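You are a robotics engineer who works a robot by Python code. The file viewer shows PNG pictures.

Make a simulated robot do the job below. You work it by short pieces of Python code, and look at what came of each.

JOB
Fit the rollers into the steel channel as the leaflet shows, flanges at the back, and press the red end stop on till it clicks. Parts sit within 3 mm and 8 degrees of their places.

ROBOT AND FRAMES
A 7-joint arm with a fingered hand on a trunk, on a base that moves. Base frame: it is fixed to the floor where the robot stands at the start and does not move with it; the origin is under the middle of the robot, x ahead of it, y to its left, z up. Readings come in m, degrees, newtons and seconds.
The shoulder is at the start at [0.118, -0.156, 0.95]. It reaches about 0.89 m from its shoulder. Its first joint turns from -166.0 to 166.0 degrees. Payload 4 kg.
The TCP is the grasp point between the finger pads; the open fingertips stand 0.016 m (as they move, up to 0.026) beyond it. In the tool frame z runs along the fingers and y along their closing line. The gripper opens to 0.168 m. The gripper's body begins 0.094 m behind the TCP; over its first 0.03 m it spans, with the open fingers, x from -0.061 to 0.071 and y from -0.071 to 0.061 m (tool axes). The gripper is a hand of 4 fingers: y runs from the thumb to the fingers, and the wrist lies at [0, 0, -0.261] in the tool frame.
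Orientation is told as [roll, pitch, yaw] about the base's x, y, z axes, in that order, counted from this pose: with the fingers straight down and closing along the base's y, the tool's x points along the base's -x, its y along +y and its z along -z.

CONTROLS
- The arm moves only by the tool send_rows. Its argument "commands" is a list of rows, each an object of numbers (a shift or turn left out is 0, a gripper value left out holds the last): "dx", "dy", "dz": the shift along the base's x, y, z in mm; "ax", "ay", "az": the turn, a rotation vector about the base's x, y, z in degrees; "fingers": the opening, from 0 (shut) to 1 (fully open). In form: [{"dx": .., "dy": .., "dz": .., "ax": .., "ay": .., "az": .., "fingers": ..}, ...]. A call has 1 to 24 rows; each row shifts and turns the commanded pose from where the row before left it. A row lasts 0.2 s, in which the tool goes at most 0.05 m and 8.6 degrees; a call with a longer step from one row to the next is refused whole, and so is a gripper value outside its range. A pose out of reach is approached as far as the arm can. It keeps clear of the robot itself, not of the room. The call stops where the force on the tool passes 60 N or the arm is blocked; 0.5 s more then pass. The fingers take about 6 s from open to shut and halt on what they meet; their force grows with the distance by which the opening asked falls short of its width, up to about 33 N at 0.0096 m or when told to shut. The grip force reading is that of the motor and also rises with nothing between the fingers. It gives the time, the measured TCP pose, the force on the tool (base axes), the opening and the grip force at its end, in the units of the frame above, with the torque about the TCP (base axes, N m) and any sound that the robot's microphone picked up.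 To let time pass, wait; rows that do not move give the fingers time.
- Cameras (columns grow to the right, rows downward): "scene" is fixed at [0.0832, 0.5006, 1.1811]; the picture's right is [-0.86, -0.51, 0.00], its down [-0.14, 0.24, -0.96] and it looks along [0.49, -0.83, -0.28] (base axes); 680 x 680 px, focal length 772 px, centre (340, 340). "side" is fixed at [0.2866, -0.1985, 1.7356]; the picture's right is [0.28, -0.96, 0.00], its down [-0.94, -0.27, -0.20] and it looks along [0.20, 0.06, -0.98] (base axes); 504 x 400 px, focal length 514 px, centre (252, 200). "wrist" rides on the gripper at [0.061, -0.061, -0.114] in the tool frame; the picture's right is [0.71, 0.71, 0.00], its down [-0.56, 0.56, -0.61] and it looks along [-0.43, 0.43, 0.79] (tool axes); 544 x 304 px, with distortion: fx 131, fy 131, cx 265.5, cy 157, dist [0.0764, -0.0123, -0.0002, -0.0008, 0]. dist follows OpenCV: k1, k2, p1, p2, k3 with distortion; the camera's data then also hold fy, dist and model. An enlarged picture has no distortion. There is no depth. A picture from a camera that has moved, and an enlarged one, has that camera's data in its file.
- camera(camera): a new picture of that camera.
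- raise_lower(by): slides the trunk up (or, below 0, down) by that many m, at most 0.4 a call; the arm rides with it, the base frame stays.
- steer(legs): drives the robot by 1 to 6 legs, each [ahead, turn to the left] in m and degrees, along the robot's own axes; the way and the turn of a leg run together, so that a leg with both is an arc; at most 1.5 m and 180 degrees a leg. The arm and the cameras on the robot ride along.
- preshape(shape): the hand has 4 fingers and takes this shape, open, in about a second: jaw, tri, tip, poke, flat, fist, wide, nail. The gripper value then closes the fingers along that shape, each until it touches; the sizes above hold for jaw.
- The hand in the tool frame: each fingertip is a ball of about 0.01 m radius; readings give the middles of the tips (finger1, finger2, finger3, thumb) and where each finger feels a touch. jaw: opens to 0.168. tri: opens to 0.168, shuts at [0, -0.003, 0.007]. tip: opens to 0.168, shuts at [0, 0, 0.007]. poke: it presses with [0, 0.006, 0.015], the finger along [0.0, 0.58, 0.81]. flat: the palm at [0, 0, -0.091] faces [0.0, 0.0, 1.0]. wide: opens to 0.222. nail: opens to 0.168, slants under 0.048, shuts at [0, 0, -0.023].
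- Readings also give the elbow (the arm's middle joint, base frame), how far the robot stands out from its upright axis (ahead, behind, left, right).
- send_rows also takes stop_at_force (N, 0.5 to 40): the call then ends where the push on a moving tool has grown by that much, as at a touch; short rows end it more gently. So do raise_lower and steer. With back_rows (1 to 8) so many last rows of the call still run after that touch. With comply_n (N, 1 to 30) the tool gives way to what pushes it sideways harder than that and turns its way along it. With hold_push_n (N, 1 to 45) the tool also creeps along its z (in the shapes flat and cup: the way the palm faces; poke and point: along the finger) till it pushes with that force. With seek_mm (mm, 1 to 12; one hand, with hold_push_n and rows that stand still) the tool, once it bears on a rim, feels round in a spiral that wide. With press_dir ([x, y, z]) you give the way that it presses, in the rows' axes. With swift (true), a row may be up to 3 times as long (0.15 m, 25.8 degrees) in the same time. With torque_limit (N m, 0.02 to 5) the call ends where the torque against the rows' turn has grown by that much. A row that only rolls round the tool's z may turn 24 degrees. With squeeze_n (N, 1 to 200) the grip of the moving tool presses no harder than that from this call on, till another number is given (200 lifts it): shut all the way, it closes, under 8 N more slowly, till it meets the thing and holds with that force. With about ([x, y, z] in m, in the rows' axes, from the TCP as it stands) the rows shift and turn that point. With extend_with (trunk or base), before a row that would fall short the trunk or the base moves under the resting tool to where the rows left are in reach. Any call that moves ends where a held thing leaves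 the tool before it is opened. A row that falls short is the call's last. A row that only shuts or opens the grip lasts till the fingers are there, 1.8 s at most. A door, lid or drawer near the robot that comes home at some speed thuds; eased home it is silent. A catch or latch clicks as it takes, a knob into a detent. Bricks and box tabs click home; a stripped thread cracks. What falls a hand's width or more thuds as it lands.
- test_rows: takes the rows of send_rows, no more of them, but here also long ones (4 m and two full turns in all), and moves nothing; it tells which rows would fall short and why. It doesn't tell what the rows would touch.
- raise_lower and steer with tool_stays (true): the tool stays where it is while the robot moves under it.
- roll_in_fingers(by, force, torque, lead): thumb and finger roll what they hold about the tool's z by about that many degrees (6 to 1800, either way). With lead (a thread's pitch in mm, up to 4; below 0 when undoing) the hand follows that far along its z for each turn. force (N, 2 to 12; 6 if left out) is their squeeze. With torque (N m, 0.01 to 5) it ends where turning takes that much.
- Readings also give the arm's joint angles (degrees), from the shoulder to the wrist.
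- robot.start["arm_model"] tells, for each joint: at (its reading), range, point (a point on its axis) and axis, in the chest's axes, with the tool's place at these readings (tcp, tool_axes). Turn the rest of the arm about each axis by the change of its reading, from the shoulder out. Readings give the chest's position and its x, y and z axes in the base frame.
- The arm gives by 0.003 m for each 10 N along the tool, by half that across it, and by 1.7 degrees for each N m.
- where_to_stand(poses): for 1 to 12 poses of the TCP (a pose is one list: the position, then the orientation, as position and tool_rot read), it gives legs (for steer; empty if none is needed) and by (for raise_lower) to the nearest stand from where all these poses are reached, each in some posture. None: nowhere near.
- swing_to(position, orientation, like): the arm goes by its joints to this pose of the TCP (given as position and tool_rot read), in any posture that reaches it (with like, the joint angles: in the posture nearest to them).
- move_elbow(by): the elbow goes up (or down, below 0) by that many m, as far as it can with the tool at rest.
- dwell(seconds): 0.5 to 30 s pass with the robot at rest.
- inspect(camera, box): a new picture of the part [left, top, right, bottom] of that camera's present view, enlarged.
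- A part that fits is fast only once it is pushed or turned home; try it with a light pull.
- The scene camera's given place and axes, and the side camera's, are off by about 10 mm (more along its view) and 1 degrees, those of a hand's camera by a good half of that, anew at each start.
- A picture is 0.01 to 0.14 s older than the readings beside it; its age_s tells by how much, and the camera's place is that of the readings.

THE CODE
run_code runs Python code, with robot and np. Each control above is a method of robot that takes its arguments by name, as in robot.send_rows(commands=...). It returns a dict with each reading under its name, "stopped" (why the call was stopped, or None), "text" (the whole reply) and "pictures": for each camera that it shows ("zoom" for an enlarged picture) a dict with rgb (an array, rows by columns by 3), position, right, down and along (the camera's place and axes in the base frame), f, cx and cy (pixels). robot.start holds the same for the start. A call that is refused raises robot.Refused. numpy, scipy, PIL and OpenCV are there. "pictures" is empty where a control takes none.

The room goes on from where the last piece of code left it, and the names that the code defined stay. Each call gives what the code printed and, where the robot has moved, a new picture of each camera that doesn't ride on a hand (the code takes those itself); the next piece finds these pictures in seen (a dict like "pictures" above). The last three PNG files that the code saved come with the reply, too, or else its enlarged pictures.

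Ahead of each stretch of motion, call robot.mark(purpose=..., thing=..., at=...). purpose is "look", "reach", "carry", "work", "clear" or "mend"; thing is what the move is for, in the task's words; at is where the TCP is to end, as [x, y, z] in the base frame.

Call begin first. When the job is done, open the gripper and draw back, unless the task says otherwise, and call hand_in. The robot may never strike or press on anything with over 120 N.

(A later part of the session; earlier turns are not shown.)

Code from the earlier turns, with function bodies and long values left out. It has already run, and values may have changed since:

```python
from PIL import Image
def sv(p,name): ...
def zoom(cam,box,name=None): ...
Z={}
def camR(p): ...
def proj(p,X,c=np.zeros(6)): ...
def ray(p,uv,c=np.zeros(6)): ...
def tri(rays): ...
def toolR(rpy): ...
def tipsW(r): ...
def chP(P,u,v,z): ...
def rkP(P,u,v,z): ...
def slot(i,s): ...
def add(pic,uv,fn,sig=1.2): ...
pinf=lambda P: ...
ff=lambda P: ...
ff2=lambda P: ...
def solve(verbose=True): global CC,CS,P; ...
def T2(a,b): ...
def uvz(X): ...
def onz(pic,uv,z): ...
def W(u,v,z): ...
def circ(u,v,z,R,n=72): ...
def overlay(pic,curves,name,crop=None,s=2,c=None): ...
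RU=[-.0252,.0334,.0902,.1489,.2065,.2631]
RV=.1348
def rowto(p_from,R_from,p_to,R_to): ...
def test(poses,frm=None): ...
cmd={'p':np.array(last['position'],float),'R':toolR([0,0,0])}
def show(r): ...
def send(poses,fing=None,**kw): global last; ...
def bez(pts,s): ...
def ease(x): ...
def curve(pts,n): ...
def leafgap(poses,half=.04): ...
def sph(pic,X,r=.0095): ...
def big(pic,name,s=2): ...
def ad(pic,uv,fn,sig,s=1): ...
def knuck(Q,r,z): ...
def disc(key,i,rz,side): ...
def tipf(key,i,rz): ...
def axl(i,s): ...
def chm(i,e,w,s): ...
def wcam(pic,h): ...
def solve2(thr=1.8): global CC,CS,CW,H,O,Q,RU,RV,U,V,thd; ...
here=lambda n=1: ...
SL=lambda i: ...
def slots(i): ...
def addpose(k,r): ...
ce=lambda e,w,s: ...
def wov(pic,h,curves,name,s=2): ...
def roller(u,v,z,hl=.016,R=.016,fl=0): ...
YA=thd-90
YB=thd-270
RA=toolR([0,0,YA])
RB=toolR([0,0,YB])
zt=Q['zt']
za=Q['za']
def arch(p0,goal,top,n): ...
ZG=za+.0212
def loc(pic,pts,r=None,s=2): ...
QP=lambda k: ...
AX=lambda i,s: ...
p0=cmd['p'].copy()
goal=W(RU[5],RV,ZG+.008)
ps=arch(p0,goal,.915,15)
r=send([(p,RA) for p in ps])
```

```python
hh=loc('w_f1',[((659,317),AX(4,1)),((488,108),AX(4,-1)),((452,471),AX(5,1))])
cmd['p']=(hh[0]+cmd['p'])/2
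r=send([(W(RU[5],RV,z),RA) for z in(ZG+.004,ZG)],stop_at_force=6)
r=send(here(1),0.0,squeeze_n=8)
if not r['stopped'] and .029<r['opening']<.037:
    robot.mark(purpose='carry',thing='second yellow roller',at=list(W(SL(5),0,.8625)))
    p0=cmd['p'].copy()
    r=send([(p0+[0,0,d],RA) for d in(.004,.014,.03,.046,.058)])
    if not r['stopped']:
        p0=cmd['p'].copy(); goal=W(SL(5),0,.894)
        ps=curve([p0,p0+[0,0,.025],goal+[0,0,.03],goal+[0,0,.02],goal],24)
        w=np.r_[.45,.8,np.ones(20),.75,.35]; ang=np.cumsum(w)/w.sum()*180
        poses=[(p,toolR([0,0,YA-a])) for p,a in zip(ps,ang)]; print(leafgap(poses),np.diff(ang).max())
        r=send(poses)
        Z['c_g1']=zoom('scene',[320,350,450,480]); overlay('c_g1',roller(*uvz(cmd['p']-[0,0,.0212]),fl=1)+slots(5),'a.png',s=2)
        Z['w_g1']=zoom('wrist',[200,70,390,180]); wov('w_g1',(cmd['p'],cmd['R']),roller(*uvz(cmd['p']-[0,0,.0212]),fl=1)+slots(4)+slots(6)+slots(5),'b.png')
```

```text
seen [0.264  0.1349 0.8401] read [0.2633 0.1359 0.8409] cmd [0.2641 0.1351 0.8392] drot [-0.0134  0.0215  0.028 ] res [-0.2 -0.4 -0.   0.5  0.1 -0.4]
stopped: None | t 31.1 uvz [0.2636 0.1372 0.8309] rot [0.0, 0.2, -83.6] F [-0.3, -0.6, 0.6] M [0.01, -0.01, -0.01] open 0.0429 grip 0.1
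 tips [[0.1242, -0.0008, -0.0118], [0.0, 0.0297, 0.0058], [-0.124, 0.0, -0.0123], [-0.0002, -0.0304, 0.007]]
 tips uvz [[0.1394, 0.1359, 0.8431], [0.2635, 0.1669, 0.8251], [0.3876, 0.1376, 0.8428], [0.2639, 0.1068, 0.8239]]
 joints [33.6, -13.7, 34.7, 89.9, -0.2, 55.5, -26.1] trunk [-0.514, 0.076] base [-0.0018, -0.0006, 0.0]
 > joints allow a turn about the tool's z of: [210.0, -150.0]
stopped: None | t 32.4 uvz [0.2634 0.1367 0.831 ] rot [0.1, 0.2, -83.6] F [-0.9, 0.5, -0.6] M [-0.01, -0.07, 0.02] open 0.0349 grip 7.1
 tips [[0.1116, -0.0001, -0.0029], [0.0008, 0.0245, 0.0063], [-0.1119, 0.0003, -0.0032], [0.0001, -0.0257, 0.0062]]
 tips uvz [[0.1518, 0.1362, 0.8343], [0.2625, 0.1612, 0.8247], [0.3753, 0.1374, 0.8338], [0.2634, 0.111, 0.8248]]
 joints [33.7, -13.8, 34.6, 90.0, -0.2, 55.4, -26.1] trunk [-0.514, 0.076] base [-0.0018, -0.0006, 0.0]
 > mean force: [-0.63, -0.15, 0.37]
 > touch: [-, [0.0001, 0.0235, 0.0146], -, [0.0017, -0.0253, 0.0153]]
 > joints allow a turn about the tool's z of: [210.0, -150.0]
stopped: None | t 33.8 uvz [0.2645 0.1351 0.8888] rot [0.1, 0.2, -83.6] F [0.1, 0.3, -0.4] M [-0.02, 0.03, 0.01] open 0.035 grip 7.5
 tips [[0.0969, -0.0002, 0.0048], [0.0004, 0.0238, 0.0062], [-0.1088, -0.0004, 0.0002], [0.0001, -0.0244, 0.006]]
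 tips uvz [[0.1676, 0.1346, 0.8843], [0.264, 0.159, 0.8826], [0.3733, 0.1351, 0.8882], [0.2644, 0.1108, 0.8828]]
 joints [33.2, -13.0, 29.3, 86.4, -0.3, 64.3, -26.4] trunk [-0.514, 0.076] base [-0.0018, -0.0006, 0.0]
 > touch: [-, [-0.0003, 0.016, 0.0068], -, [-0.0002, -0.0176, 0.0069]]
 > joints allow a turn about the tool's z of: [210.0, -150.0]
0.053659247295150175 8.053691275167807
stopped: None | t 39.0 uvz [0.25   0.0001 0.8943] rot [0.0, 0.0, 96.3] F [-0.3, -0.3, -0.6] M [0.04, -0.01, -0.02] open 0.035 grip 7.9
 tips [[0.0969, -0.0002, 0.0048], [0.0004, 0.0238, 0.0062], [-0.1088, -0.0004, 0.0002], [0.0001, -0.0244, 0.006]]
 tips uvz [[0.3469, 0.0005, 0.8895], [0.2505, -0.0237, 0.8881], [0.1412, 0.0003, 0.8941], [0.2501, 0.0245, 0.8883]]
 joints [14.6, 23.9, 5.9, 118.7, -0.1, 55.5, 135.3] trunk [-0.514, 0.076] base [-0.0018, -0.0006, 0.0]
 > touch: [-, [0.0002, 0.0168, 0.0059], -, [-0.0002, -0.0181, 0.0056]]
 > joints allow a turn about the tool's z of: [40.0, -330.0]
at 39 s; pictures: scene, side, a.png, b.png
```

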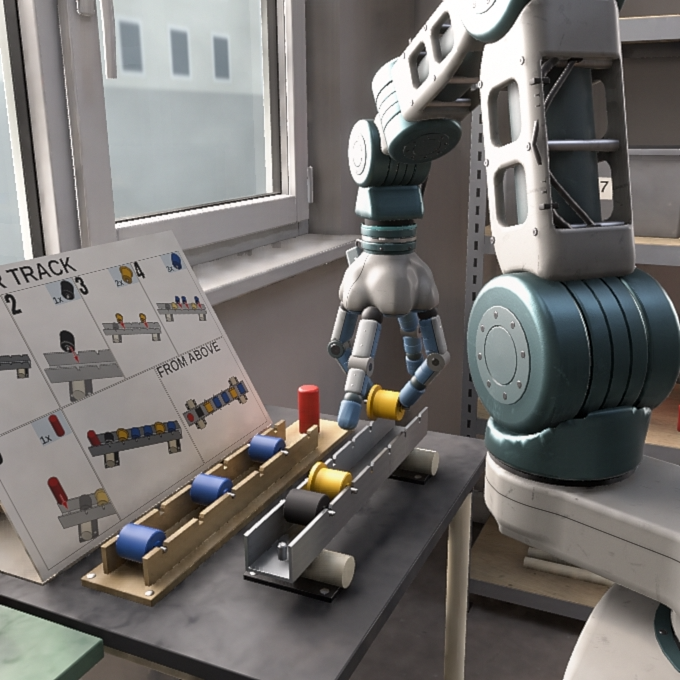

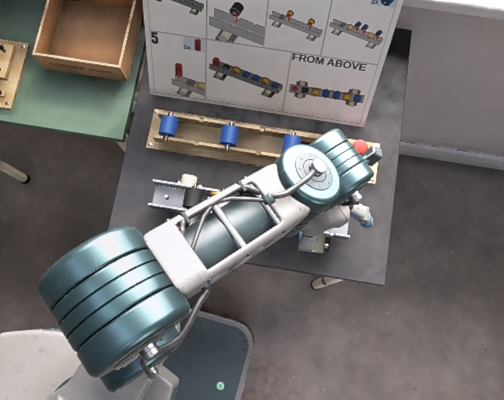

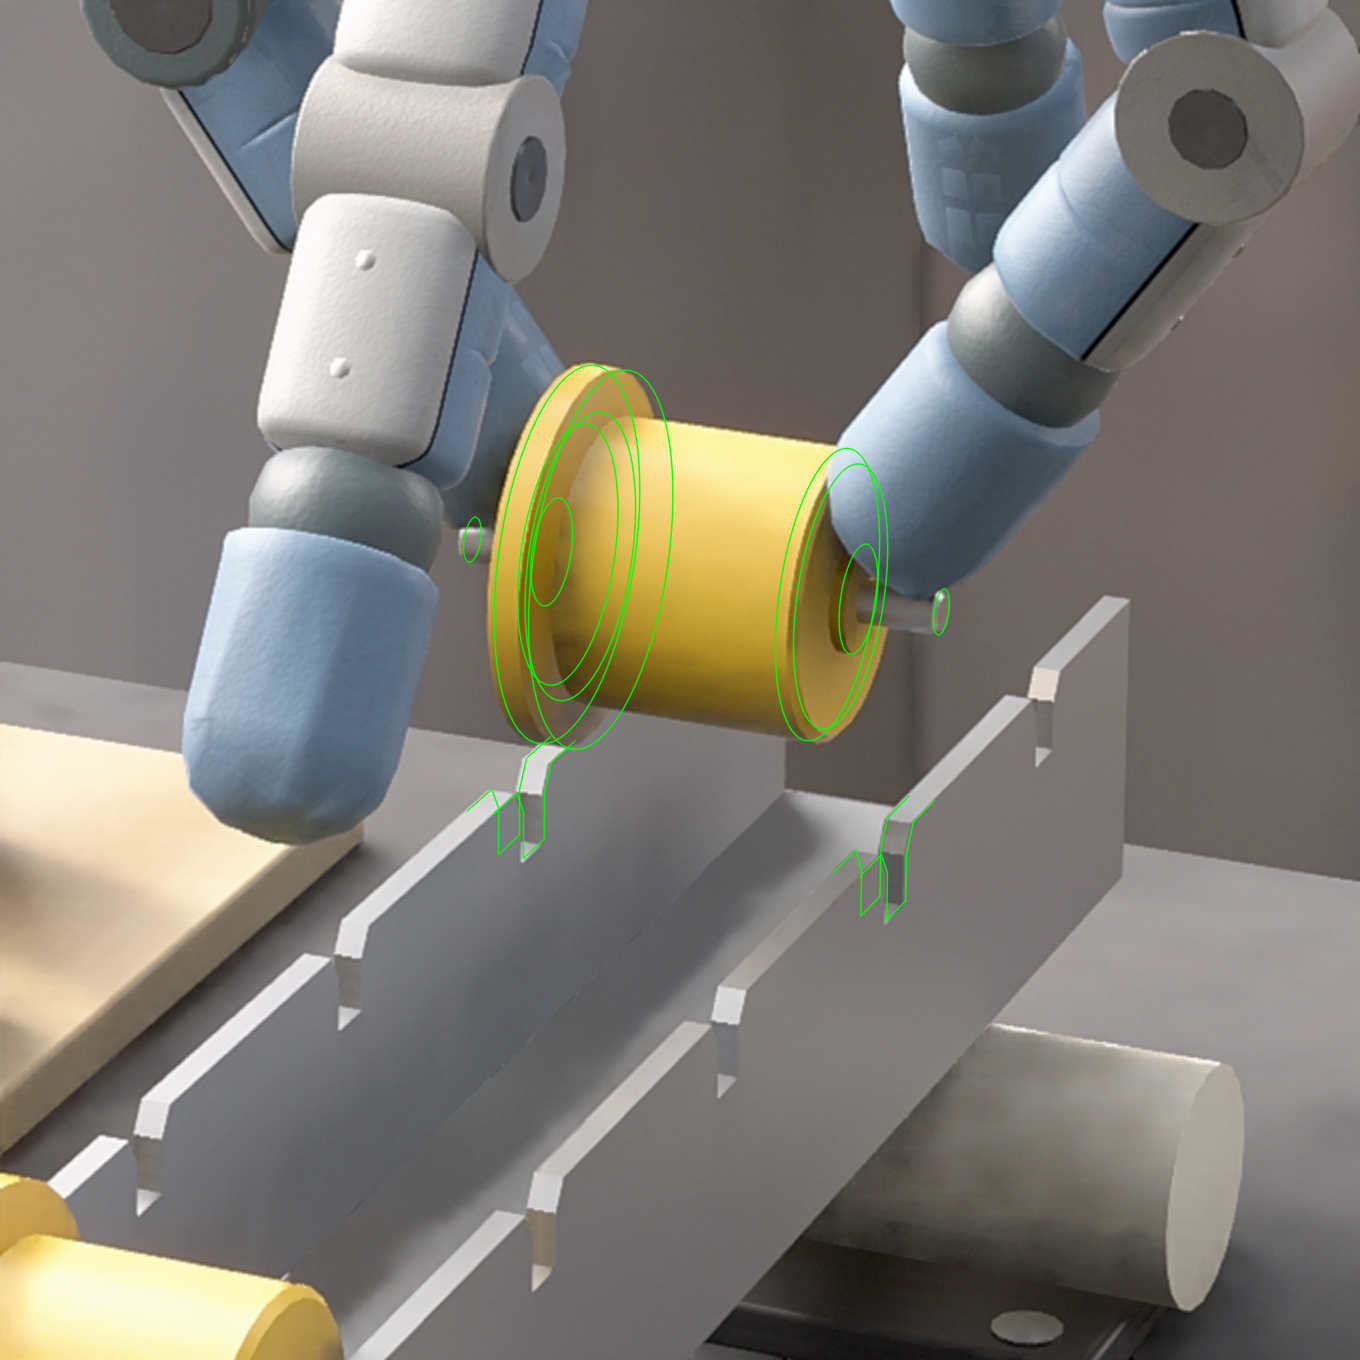

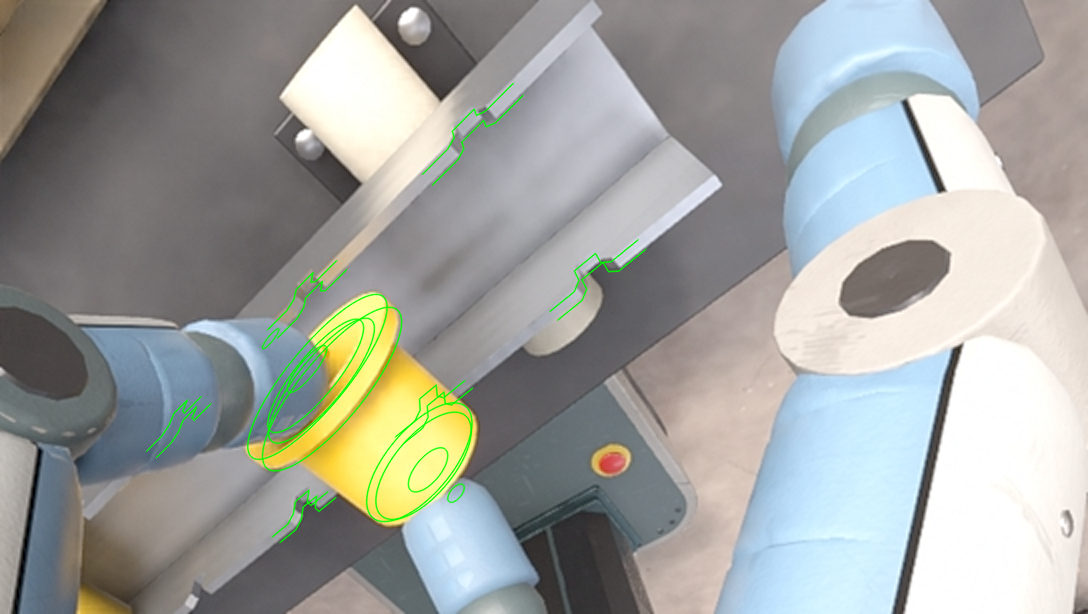

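```python
r=send([(W(SL(5)-.0004,0.,z),RB) for z in(.888,.882,.876,.871,.866,zt+.0164)],stop_at_force=5)
Z['c_g2']=zoom('scene',[325,380,438,493]); big('c_g2','a.png',1)
Z['c_r3b']=zoom('scene',[245,370,358,483])
Image.fromarray(np.hstack([Z['c_r3']['rgb'][50:420,280:500],Z['c_r3b']['rgb'][50:420,280:500]])).save('b.png')
def redmask(im): im=im.astype(float); return (im[...,0]>1.5*im[...,1]+10)&(im[...,0]>1.5*im[...,2])&(np.abs(im[...,1]-im[...,2])<35)
for k in('c_r3','c_r3b'):
    m=redmask(Z[k]['rgb']); print([ (np.where(m[y,280:500])[0][[0,-1]]+280).tolist() for y in(150,200,250)], np.where(m[:,385])[0][0])
```

```text
stopped: None | t 40.7 uvz [0.2483 0.0013 0.8614] rot [0.1, -0.2, 96.4] F [-0.1, -2.1, 0.3] M [-0.01, -0.03, -0.04] open 0.035 grip 7.6
 tips [[0.0969, -0.0002, 0.0048], [0.0004, 0.0238, 0.0062], [-0.1088, -0.0004, 0.0002], [0.0001, -0.0244, 0.006]]
 tips uvz [[0.3452, 0.0018, 0.8563], [0.2488, -0.0225, 0.8552], [0.1395, 0.0013, 0.8616], [0.2483, 0.0257, 0.8554]]
 joints [14.2, 24.2, 9.7, 121.2, 0.0, 49.2, 135.2] trunk [-0.514, 0.076] base [-0.0018, -0.0006, 0.0]
 > touch: [-, [0.0, 0.0178, 0.0054], -, [0.0, -0.0181, 0.0075]]
 > joints allow a turn about the tool's z of: [40.0, -330.0]
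[[320, 446], [321, 447], [322, 448]] 90
[[319, 447], [321, 447], [322, 448]] 90
at 41 s; pictures: scene, side, a.png, b.png
```

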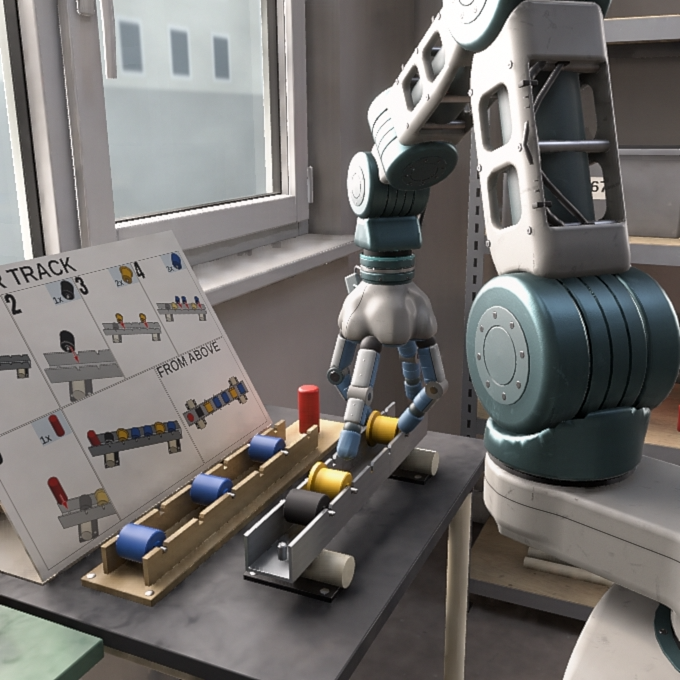

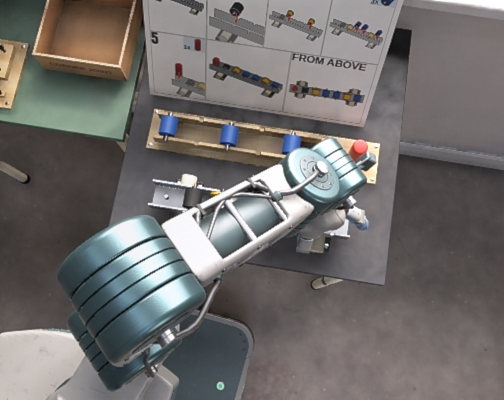

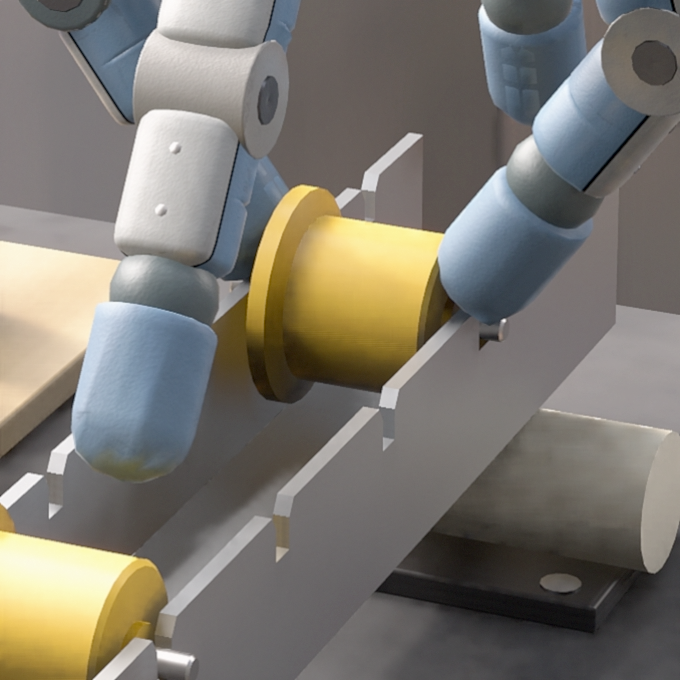

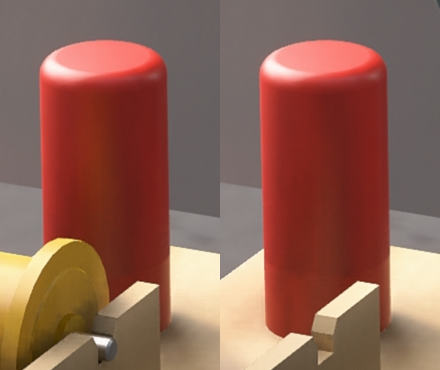

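```python
robot.mark(purpose='clear',thing='second yellow roller',at=list(W(SL(5),0,.90)))
r=send(here(1),0.25)
p0=cmd['p'].copy()
r=send([(p0+[0,0,d],RB) for d in(.005,.018,.032,.04)])
robot.mark(purpose='reach',thing='blue roller',at=list(W(RU[0],RV,ZG)))
r=robot.preshape(shape='jaw'); last=r; show(r)
p0=cmd['p'].copy(); goal=W(RU[0],RV,.852)
ps=curve([p0,W(SL(5)-.03,0,.92),W(RU[0],RV-.03,.925),W(RU[0],RV,.91),goal],24)
poses=[(p,toolR([0,0,YB+a])) for p,a in zip(ps,ang)]; print(leafgap(poses,.094))
r=send(poses,0.245)
Z['c_h3']=zoom('scene',[85,460,210,585]); overlay('c_h3',[sph('c_h3',x) for x in tipsW(r)],'a.png',s=1)
Z['w_h1']=zoom('wrist',[180,70,370,190]); wov('w_h1',(cmd['p'],cmd['R']),roller(RU[0],RV,za)+roller(RU[2],RV,za),'b.png')
zoom('scene',[275,395,440,560],'c.png');
```

```text
stopped: None | t 41.8 uvz [0.2478 0.0021 0.8618] rot [0.1, -0.2, 96.4] F [0.2, 0.8, -0.8] M [-0.01, -0.01, 0.01] open 0.0408 grip 0.1
 tips [[0.1124, -0.0005, -0.0031], [-0.0003, 0.0286, 0.0066], [-0.1177, 0.0004, -0.0074], [-0.0004, -0.0303, 0.007]]
 tips uvz [[0.3602, 0.003, 0.8645], [0.2476, -0.0265, 0.8553], [0.1301, 0.0013, 0.8696], [0.2473, 0.0324, 0.8547]]
 joints [14.2, 24.2, 9.6, 121.3, -0.1, 49.2, 135.2] trunk [-0.514, 0.076] base [-0.0018, -0.0006, 0.0]
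 > mean force: [-0.11, -0.52, -0.27]
 > joints allow a turn about the tool's z of: [40.0, -330.0]
stopped: None | t 43.0 uvz [ 0.2488 -0.0002  0.9018] rot [0.1, -0.2, 96.4] F [-0.6, -0.3, 0.6] M [0.0, 0.0, -0.02] open 0.0403 grip 0.1
 tips [[0.1246, -0.0004, -0.0132], [-0.0001, 0.0307, 0.0072], [-0.124, 0.0003, -0.0124], [-0.0004, -0.0303, 0.007]]
 tips uvz [[0.3734, 0.0007, 0.9146], [0.2488, -0.0309, 0.8947], [0.1248, -0.0009, 0.9146], [0.2482, 0.0301, 0.8947]]
 joints [14.2, 24.4, 5.0, 117.9, -0.1, 57.1, 135.0] trunk [-0.514, 0.076] base [-0.0018, -0.0006, 0.0]
 > joints allow a turn about the tool's z of: [40.0, -330.0]
stopped: None | t 43.9 uvz [ 0.2488 -0.0001  0.9014] rot [0.1, -0.2, 96.4] F [0.3, 0.7, 0.5] M [0.01, 0.01, 0.0] open 0.1681 grip 0.1
 tips [[0.0951, 0.0, 0.0063], [0.0, 0.0921, 0.0073], [-0.0948, 0.0001, 0.0055], [0.0003, -0.0925, 0.0062]]
 tips uvz [[0.3439, 0.0003, 0.8948], [0.2491, -0.0922, 0.8943], [0.154, -0.0005, 0.8962], [0.2487, 0.0924, 0.895]]
 joints [14.3, 24.3, 5.1, 117.9, -0.1, 57.1, 135.0] trunk [-0.514, 0.076] base [-0.0018, -0.0006, 0.0]
-0.004043510001804702
stopped: None | t 49.2 uvz [-0.0275  0.1352  0.8515] rot [-0.1, -0.3, -83.6] F [-0.5, -0.6, 0.7] M [0.04, 0.0, 0.0] open 0.0394 grip 0.0
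 tips [[0.0295, 0.0, 0.0067], [-0.0005, 0.0306, 0.0071], [-0.0303, 0.0001, 0.0068], [0.0006, -0.0302, 0.0065]]
 tips uvz [[-0.057, 0.1351, 0.8446], [-0.0271, 0.1658, 0.8443], [0.0028, 0.1354, 0.8449], [-0.028, 0.105, 0.845]]
 joints [7.9, -19.6, 18.1, 111.5, 0.3, 50.4, 5.1] trunk [-0.514, 0.076] base [-0.0018, -0.0006, 0.0]
 > joints allow a turn about the tool's z of: [180.0, -180.0]
at 49 s; pictures: scene, side, a.png, b.png, c.png
```

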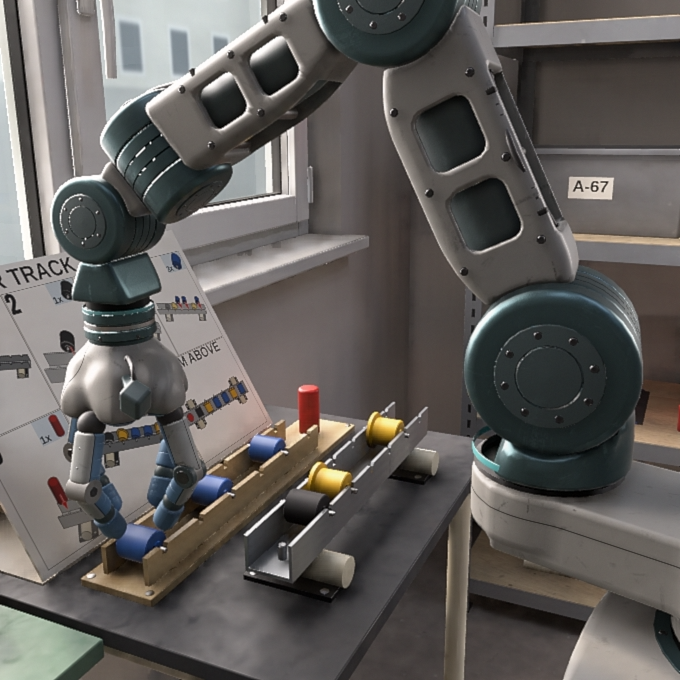

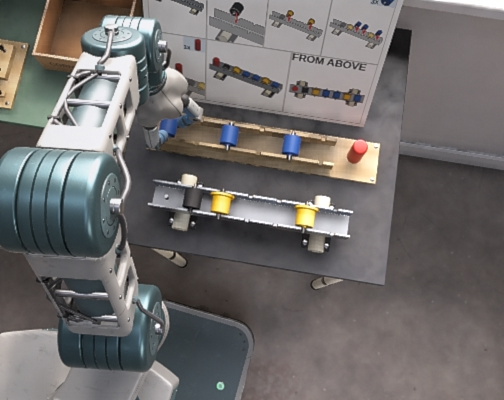

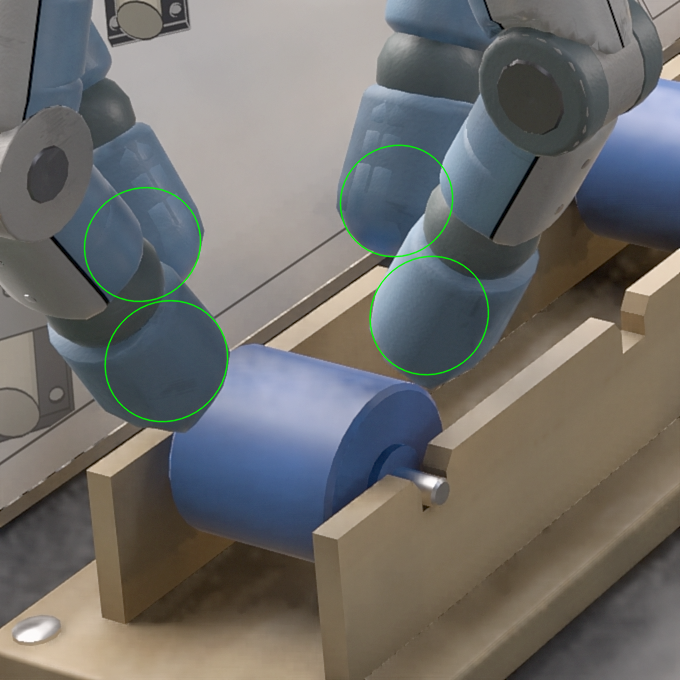

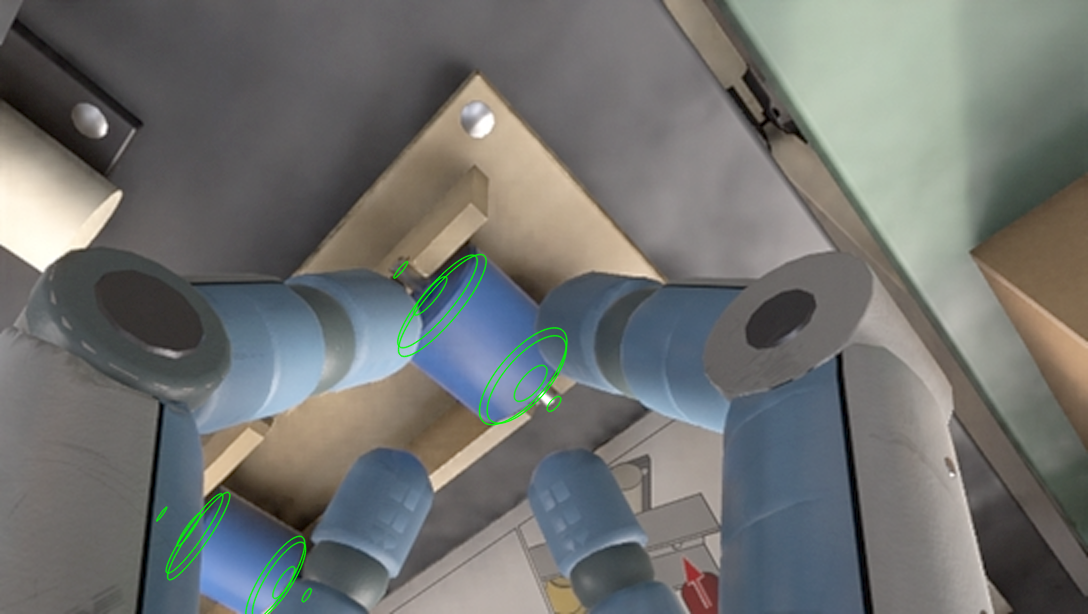

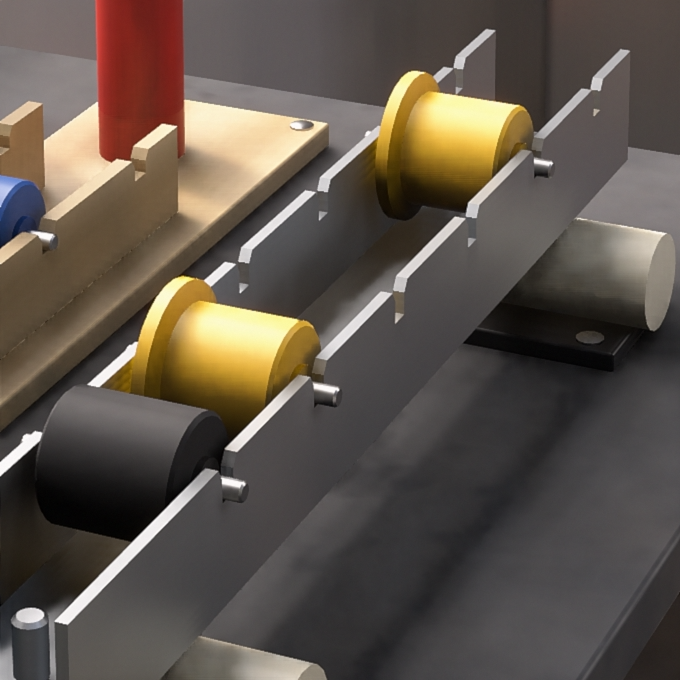

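```python
hh=loc('w_h1',[((550,400),AX(0,1)),((398,266),AX(0,-1)),((477,119),QP('rs1')),((474,165),QP('rfl'))])
cmd['p']=hh[0].copy()
r=send([(W(RU[0],RV,z),RA) for z in(.846,.840,ZG+.004,ZG)],stop_at_force=6)
r=send(here(1),0.0,squeeze_n=8)
if not r['stopped'] and .026<r['opening']<.037:
    robot.mark(purpose='carry',thing='blue roller',at=list(W(SL(3),0,.8625)))
    p0=cmd['p'].copy()
    r=send([(p0+[0,0,d],RA) for d in(.003,.009,.018,.028)])
Z['c_i1']=zoom('scene',[85,460,210,585]); overlay('c_i1',roller(*uvz(cmd['p']-[0,0,.0212])),'a.png',s=1)
Z['w_i1']=zoom('wrist',[200,90,350,180]); wov('w_i1',(cmd['p'],cmd['R']),roller(*uvz(cmd['p']-[0,0,.0212])),'b.png')
```

```text
seen [-0.0229  0.1386  0.851 ] read [-0.0275  0.1352  0.8515] cmd [-0.0252  0.1351  0.852 ] drot [ 0.2099  0.2104 -0.0218] res [ 0.9 -3.2 -0.8 -5.5  1.1 -5.7 -1.1 13.1]
stopped: None | t 50.4 uvz [-0.0277  0.1325  0.8318] rot [0.0, -0.2, -83.8] F [0.0, 0.1, 0.4] M [0.03, -0.01, -0.01] open 0.0394 grip 0.1
 tips [[0.0295, 0.0, 0.0067], [-0.0005, 0.0306, 0.0071], [-0.0303, 0.0001, 0.0068], [0.0006, -0.0302, 0.0065]]
 tips uvz [[-0.0572, 0.1325, 0.825], [-0.0272, 0.1631, 0.8247], [0.0026, 0.1326, 0.8251], [-0.0283, 0.1023, 0.8253]]
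 joints [7.8, -19.8, 19.8, 113.7, 0.3, 46.6, 5.6] trunk [-0.514, 0.076] base [-0.0018, -0.0006, 0.0]
 > joints allow a turn about the tool's z of: [180.0, -180.0]
stopped: None | t 51.9 uvz [-0.0276  0.1324  0.8322] rot [0.1, -0.2, -83.8] F [0.3, 0.4, 0.2] M [-0.02, -0.05, 0.0] open 0.0252 grip 4.9
 tips [[0.0161, -0.0001, 0.0056], [0.0003, 0.0279, 0.0069], [-0.0208, 0.0004, 0.007], [0.0, -0.0229, 0.0066]]
 tips uvz [[-0.0437, 0.1323, 0.8265], [-0.0279, 0.1603, 0.8253], [-0.0068, 0.1328, 0.8253], [-0.0276, 0.1095, 0.8256]]
 joints [7.8, -19.9, 19.7, 113.8, 0.3, 46.6, 5.6] trunk [-0.514, 0.076] base [-0.0018, -0.0006, 0.0]
 > mean force: [0.46, 0.0, 0.33]
 > touch: [[0.0098, -0.0001, 0.0113], [0.0027, 0.0253, 0.0143], [-0.0142, -0.0006, 0.0113], [0.0029, -0.0209, 0.0147]]
 > joints allow a turn about the tool's z of: [180.0, -180.0]
at 52 s; pictures: scene, side, a.png, b.png
```

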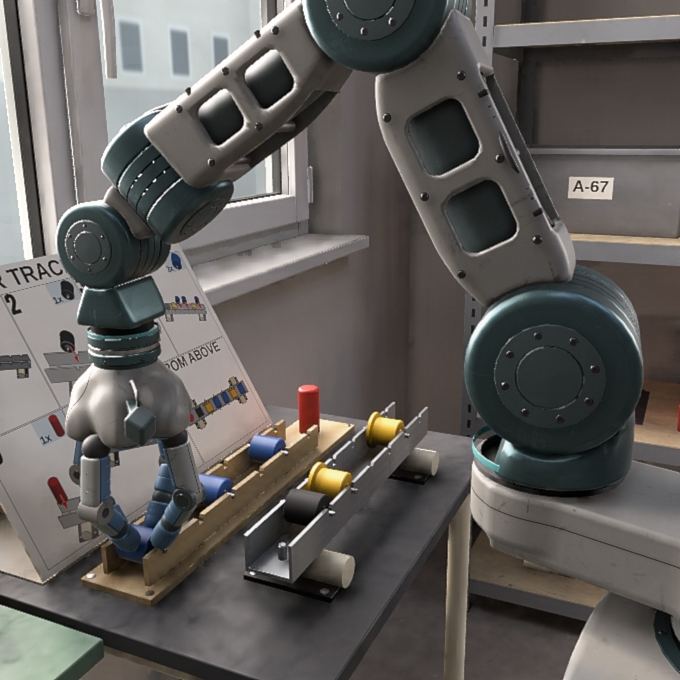

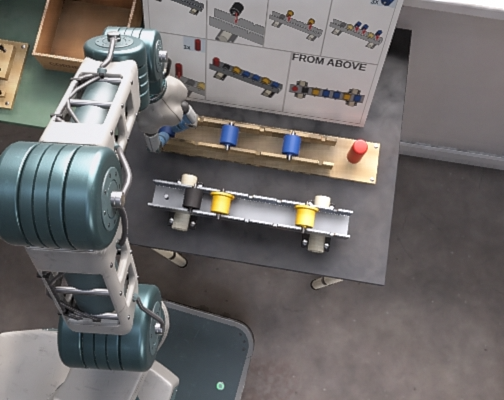

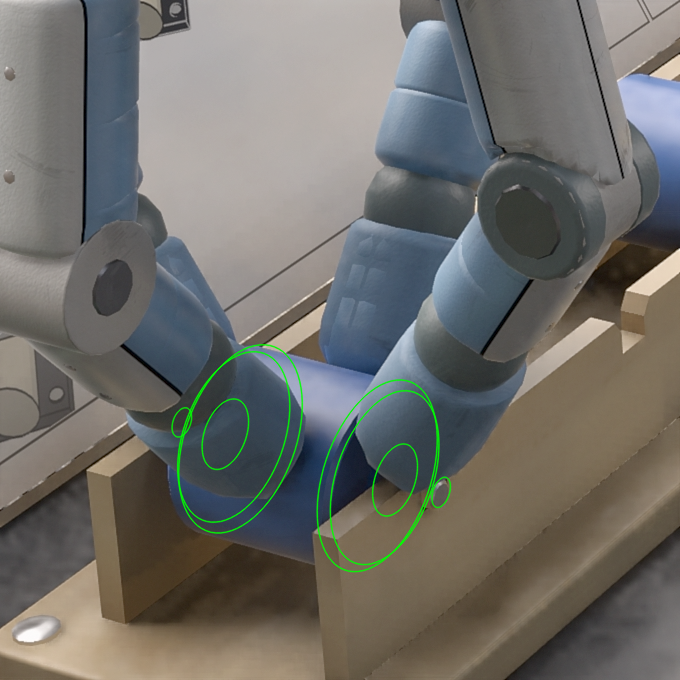

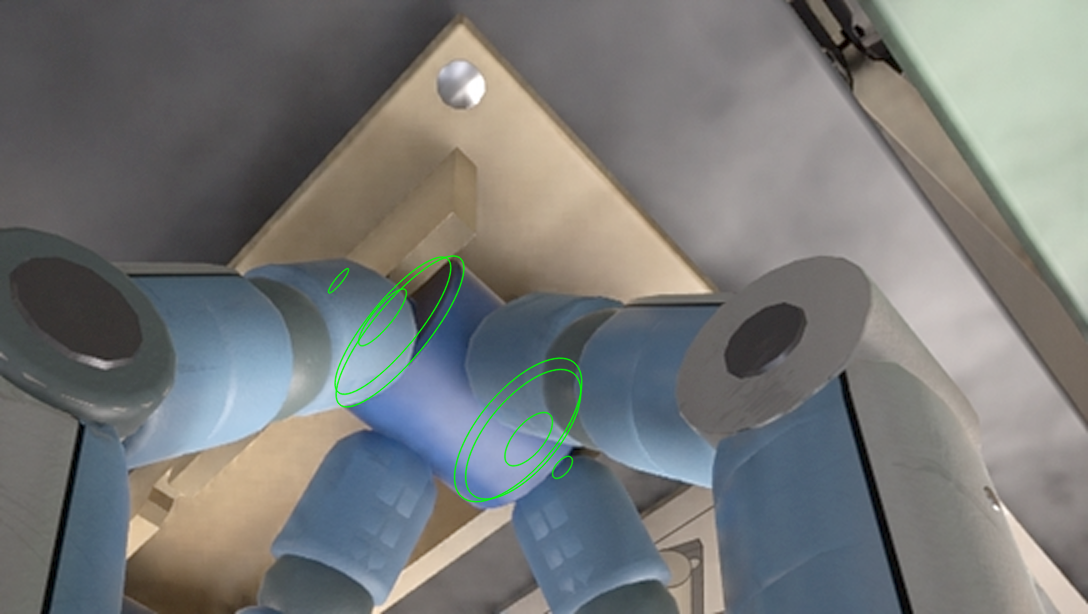

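```python
robot.mark(purpose='mend',thing='blue roller',at=list(W(RU[0],RV,ZG-.0005)))
cmd['p']=W(RU[0]-.0023,RV-.0024,.8317)
tgt=W(RU[0],RV,ZG-.0007)
r=send(here(1)+[(tgt,RA),(tgt,RA),(tgt,RA)],[.235,.235,.235,0.],squeeze_n=8)
```

```text
stopped: None | t 54.9 uvz [-0.0247  0.135   0.8306] rot [0.0, -0.2, -83.7] F [-1.3, -0.3, -0.5] M [-0.04, 0.03, 0.04] open 0.0312 grip 5.5
 tips [[0.0187, -0.0003, 0.006], [-0.0005, 0.0258, 0.0062], [-0.0201, -0.0001, 0.0055], [0.0004, -0.0247, 0.0055]]
 tips uvz [[-0.0434, 0.1346, 0.8245], [-0.0243, 0.1608, 0.8244], [-0.0046, 0.1349, 0.8252], [-0.0251, 0.1103, 0.8251]]
 joints [8.0, -19.7, 20.4, 113.1, 0.3, 46.6, 5.2] trunk [-0.514, 0.076] base [-0.0018, -0.0006, 0.0]
 > mean force: [-0.24, -0.11, 0.37]
 > touch: [[0.0121, 0.0008, 0.0094], [-0.0001, 0.0217, 0.0119], [-0.0124, -0.0004, 0.0104], [0.0013, -0.024, 0.0152]]
 > joints allow a turn about the tool's z of: [180.0, -180.0]
at 55 s; pictures: scene, side
```

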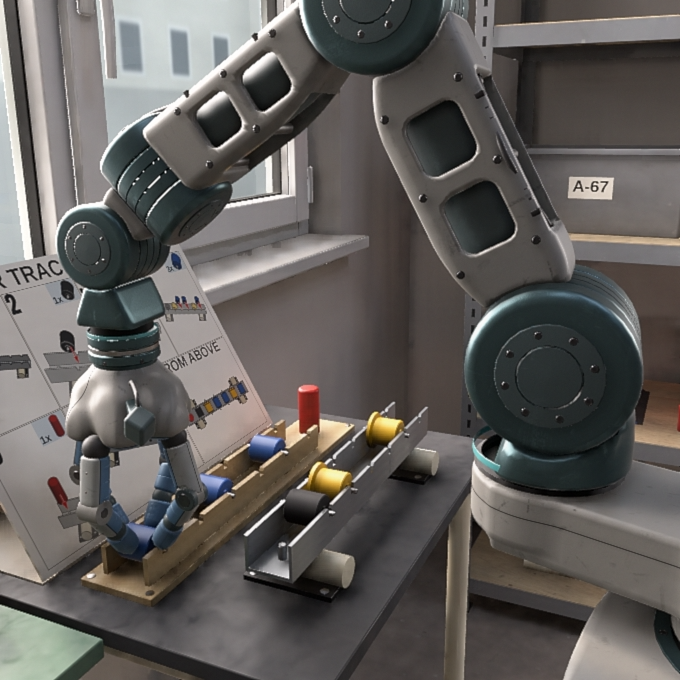

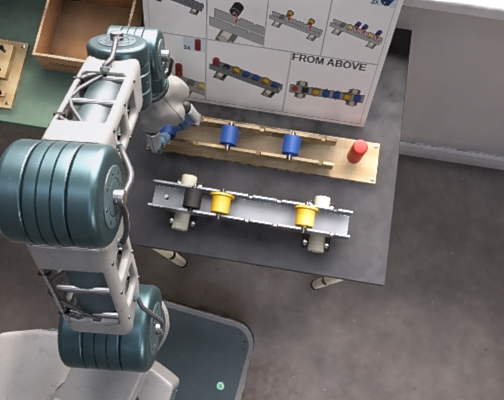

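```python
robot.mark(purpose='carry',thing='blue roller',at=list(W(SL(3),0,.8625)))
p0=cmd['p'].copy()
r=send([(p0+[0,0,d],RA) for d in(.002,.005,.010,.018,.028)])
Z['c_i1']=zoom('scene',[85,460,210,585]); overlay('c_i1',roller(*uvz(cmd['p']-[0,0,.0205])),'a.png',s=1)
Z['w_i1']=zoom('wrist',[200,90,350,180]); wov('w_i1',(cmd['p'],cmd['R']),roller(*uvz(cmd['p']-[0,0,.0205])),'b.png')
```

```text
stopped: None | t 56.4 uvz [-0.0249  0.1349  0.8602] rot [0.1, -0.2, -83.8] F [0.5, -0.6, 0.1] M [0.0, 0.05, 0.02] open 0.0321 grip 5.7
 tips [[0.0179, 0.0002, 0.0064], [-0.0001, 0.0254, 0.0056], [-0.0201, -0.0001, 0.0055], [0.0004, -0.0241, 0.0054]]
 tips uvz [[-0.0428, 0.1351, 0.8537], [-0.0248, 0.1603, 0.8546], [-0.0048, 0.1348, 0.8548], [-0.0253, 0.1108, 0.8548]]
 joints [7.8, -19.4, 16.9, 111.6, 0.3, 51.5, 5.2] trunk [-0.514, 0.076] base [-0.0018, -0.0006, 0.0]
 > touch: [[0.0126, 0.0002, 0.0105], [0.0003, 0.0177, 0.0056], [-0.0123, 0.0002, 0.0097], [0.0001, -0.0162, 0.0049]]
 > joints allow a turn about the tool's z of: [180.0, -180.0]
at 56 s; pictures: scene, side, a.png, b.png
```

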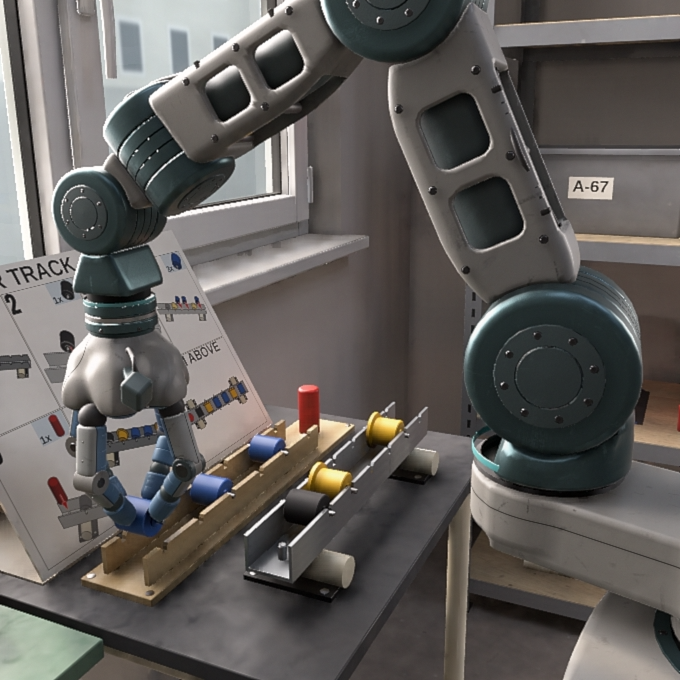

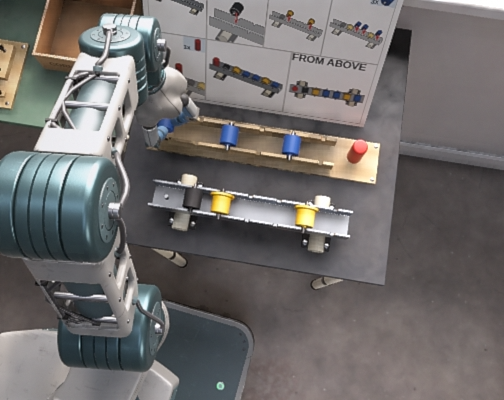

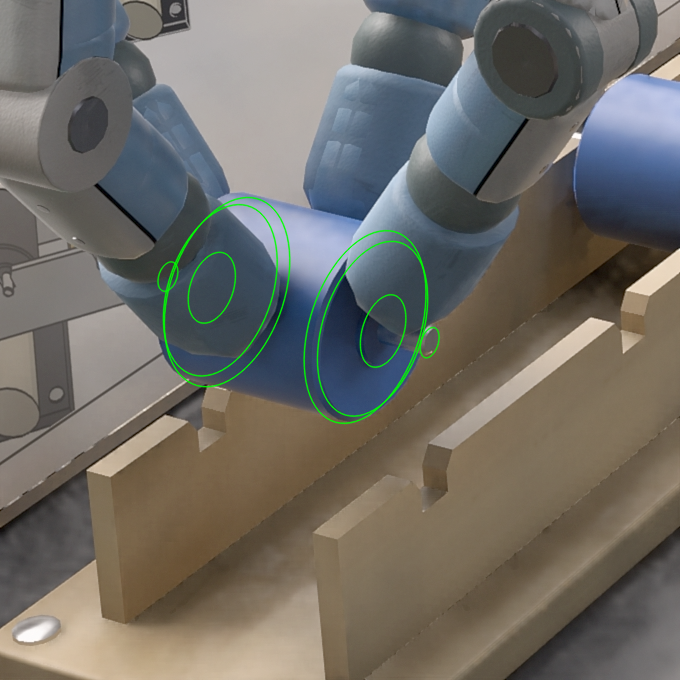

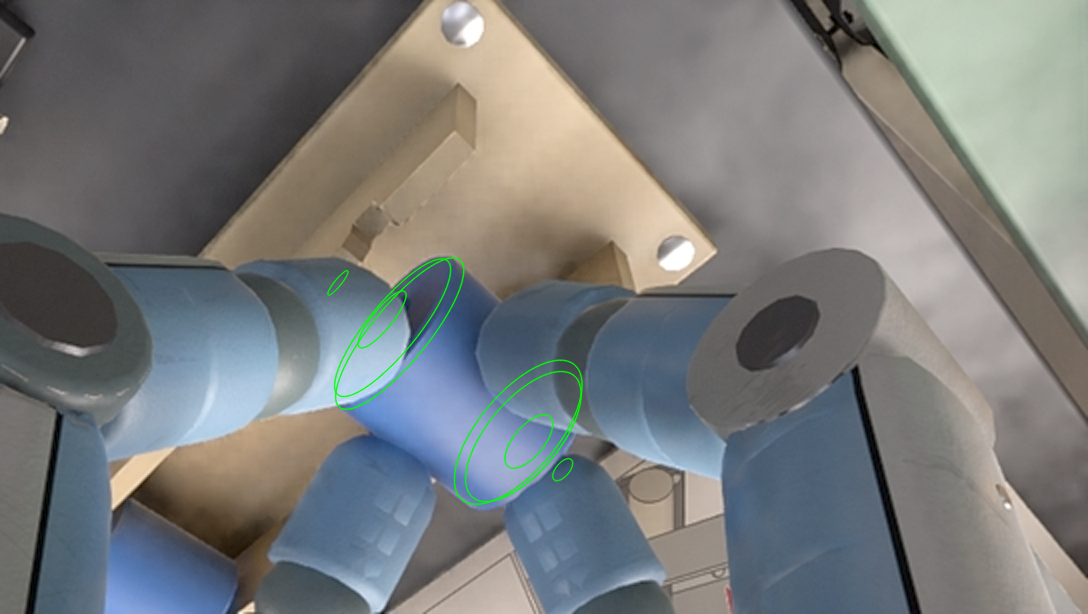

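```python
p0=cmd['p'].copy(); goal=W(SL(3),-.0005,zt+.0205+.011)
ps=arch(p0,goal,.932,17); print(np.array([uvz(p) for p in ps]))
r=send([(p,RA) for p in ps])
def lookslot(i,tag,box):
    X=uvz(cmd['p']-[0,0,.0205])
    Z['c_'+tag]=zoom('scene',box); overlay('c_'+tag,roller(*X)+slots(i),'a.png',s=2)
    Z['w_'+tag]=zoom('wrist',[200,70,390,180]); wov('w_'+tag,(cmd['p'],cmd['R']),roller(*X)+slots(i-1)+slots(i),'b.png')
lookslot(3,'j1',[290,400,403,513])
```

```text
[[-0.0252  0.1351  0.8615]
 [-0.0252  0.135   0.8698]
 [-0.0245  0.1345  0.8828]
 [-0.0207  0.1316  0.899 ]
 [-0.0094  0.1228  0.913 ]
 [ 0.0074  0.1098  0.9209]
 [ 0.0265  0.095   0.9252]
 [ 0.0467  0.0793  0.9273]
 [ 0.0673  0.0634  0.928 ]
 [ 0.0876  0.0477  0.9275]
 [ 0.1069  0.0327  0.9255]
 [ 0.1246  0.019   0.9216]
 [ 0.1395  0.0075  0.9142]
 [ 0.1478  0.001   0.9013]
 [ 0.1496 -0.0004  0.8885]
 [ 0.1498 -0.0005  0.8802]
 [ 0.1498 -0.0005  0.8772]]
stopped: None | t 60.3 uvz [ 0.1495 -0.0015  0.8778] rot [0.0, -0.2, -83.8] F [-0.2, -0.2, 0.7] M [-0.03, 0.02, -0.01] open 0.0311 grip 5.1
 tips [[0.0179, 0.0002, 0.0064], [-0.0001, 0.0254, 0.0056], [-0.0191, 0.0003, 0.005], [0.0004, -0.0241, 0.0054]]
 tips uvz [[0.1317, -0.0013, 0.8713], [0.1497, 0.0239, 0.8722], [0.1687, -0.0012, 0.8729], [0.1492, -0.0256, 0.8724]]
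 joints [31.9, -20.5, -3.6, 133.4, 0.3, 50.3, -17.8] trunk [-0.514, 0.076] base [-0.0018, -0.0006, 0.0]
 > touch: [[0.0116, -0.0003, 0.0114], [-0.001, 0.018, 0.0056], [-0.0129, -0.0006, 0.0107], [-0.0003, -0.0158, 0.0054]]
 > joints allow a turn about the tool's z of: [210.0, -160.0]
at 60 s; pictures: scene, side, a.png, b.png
```

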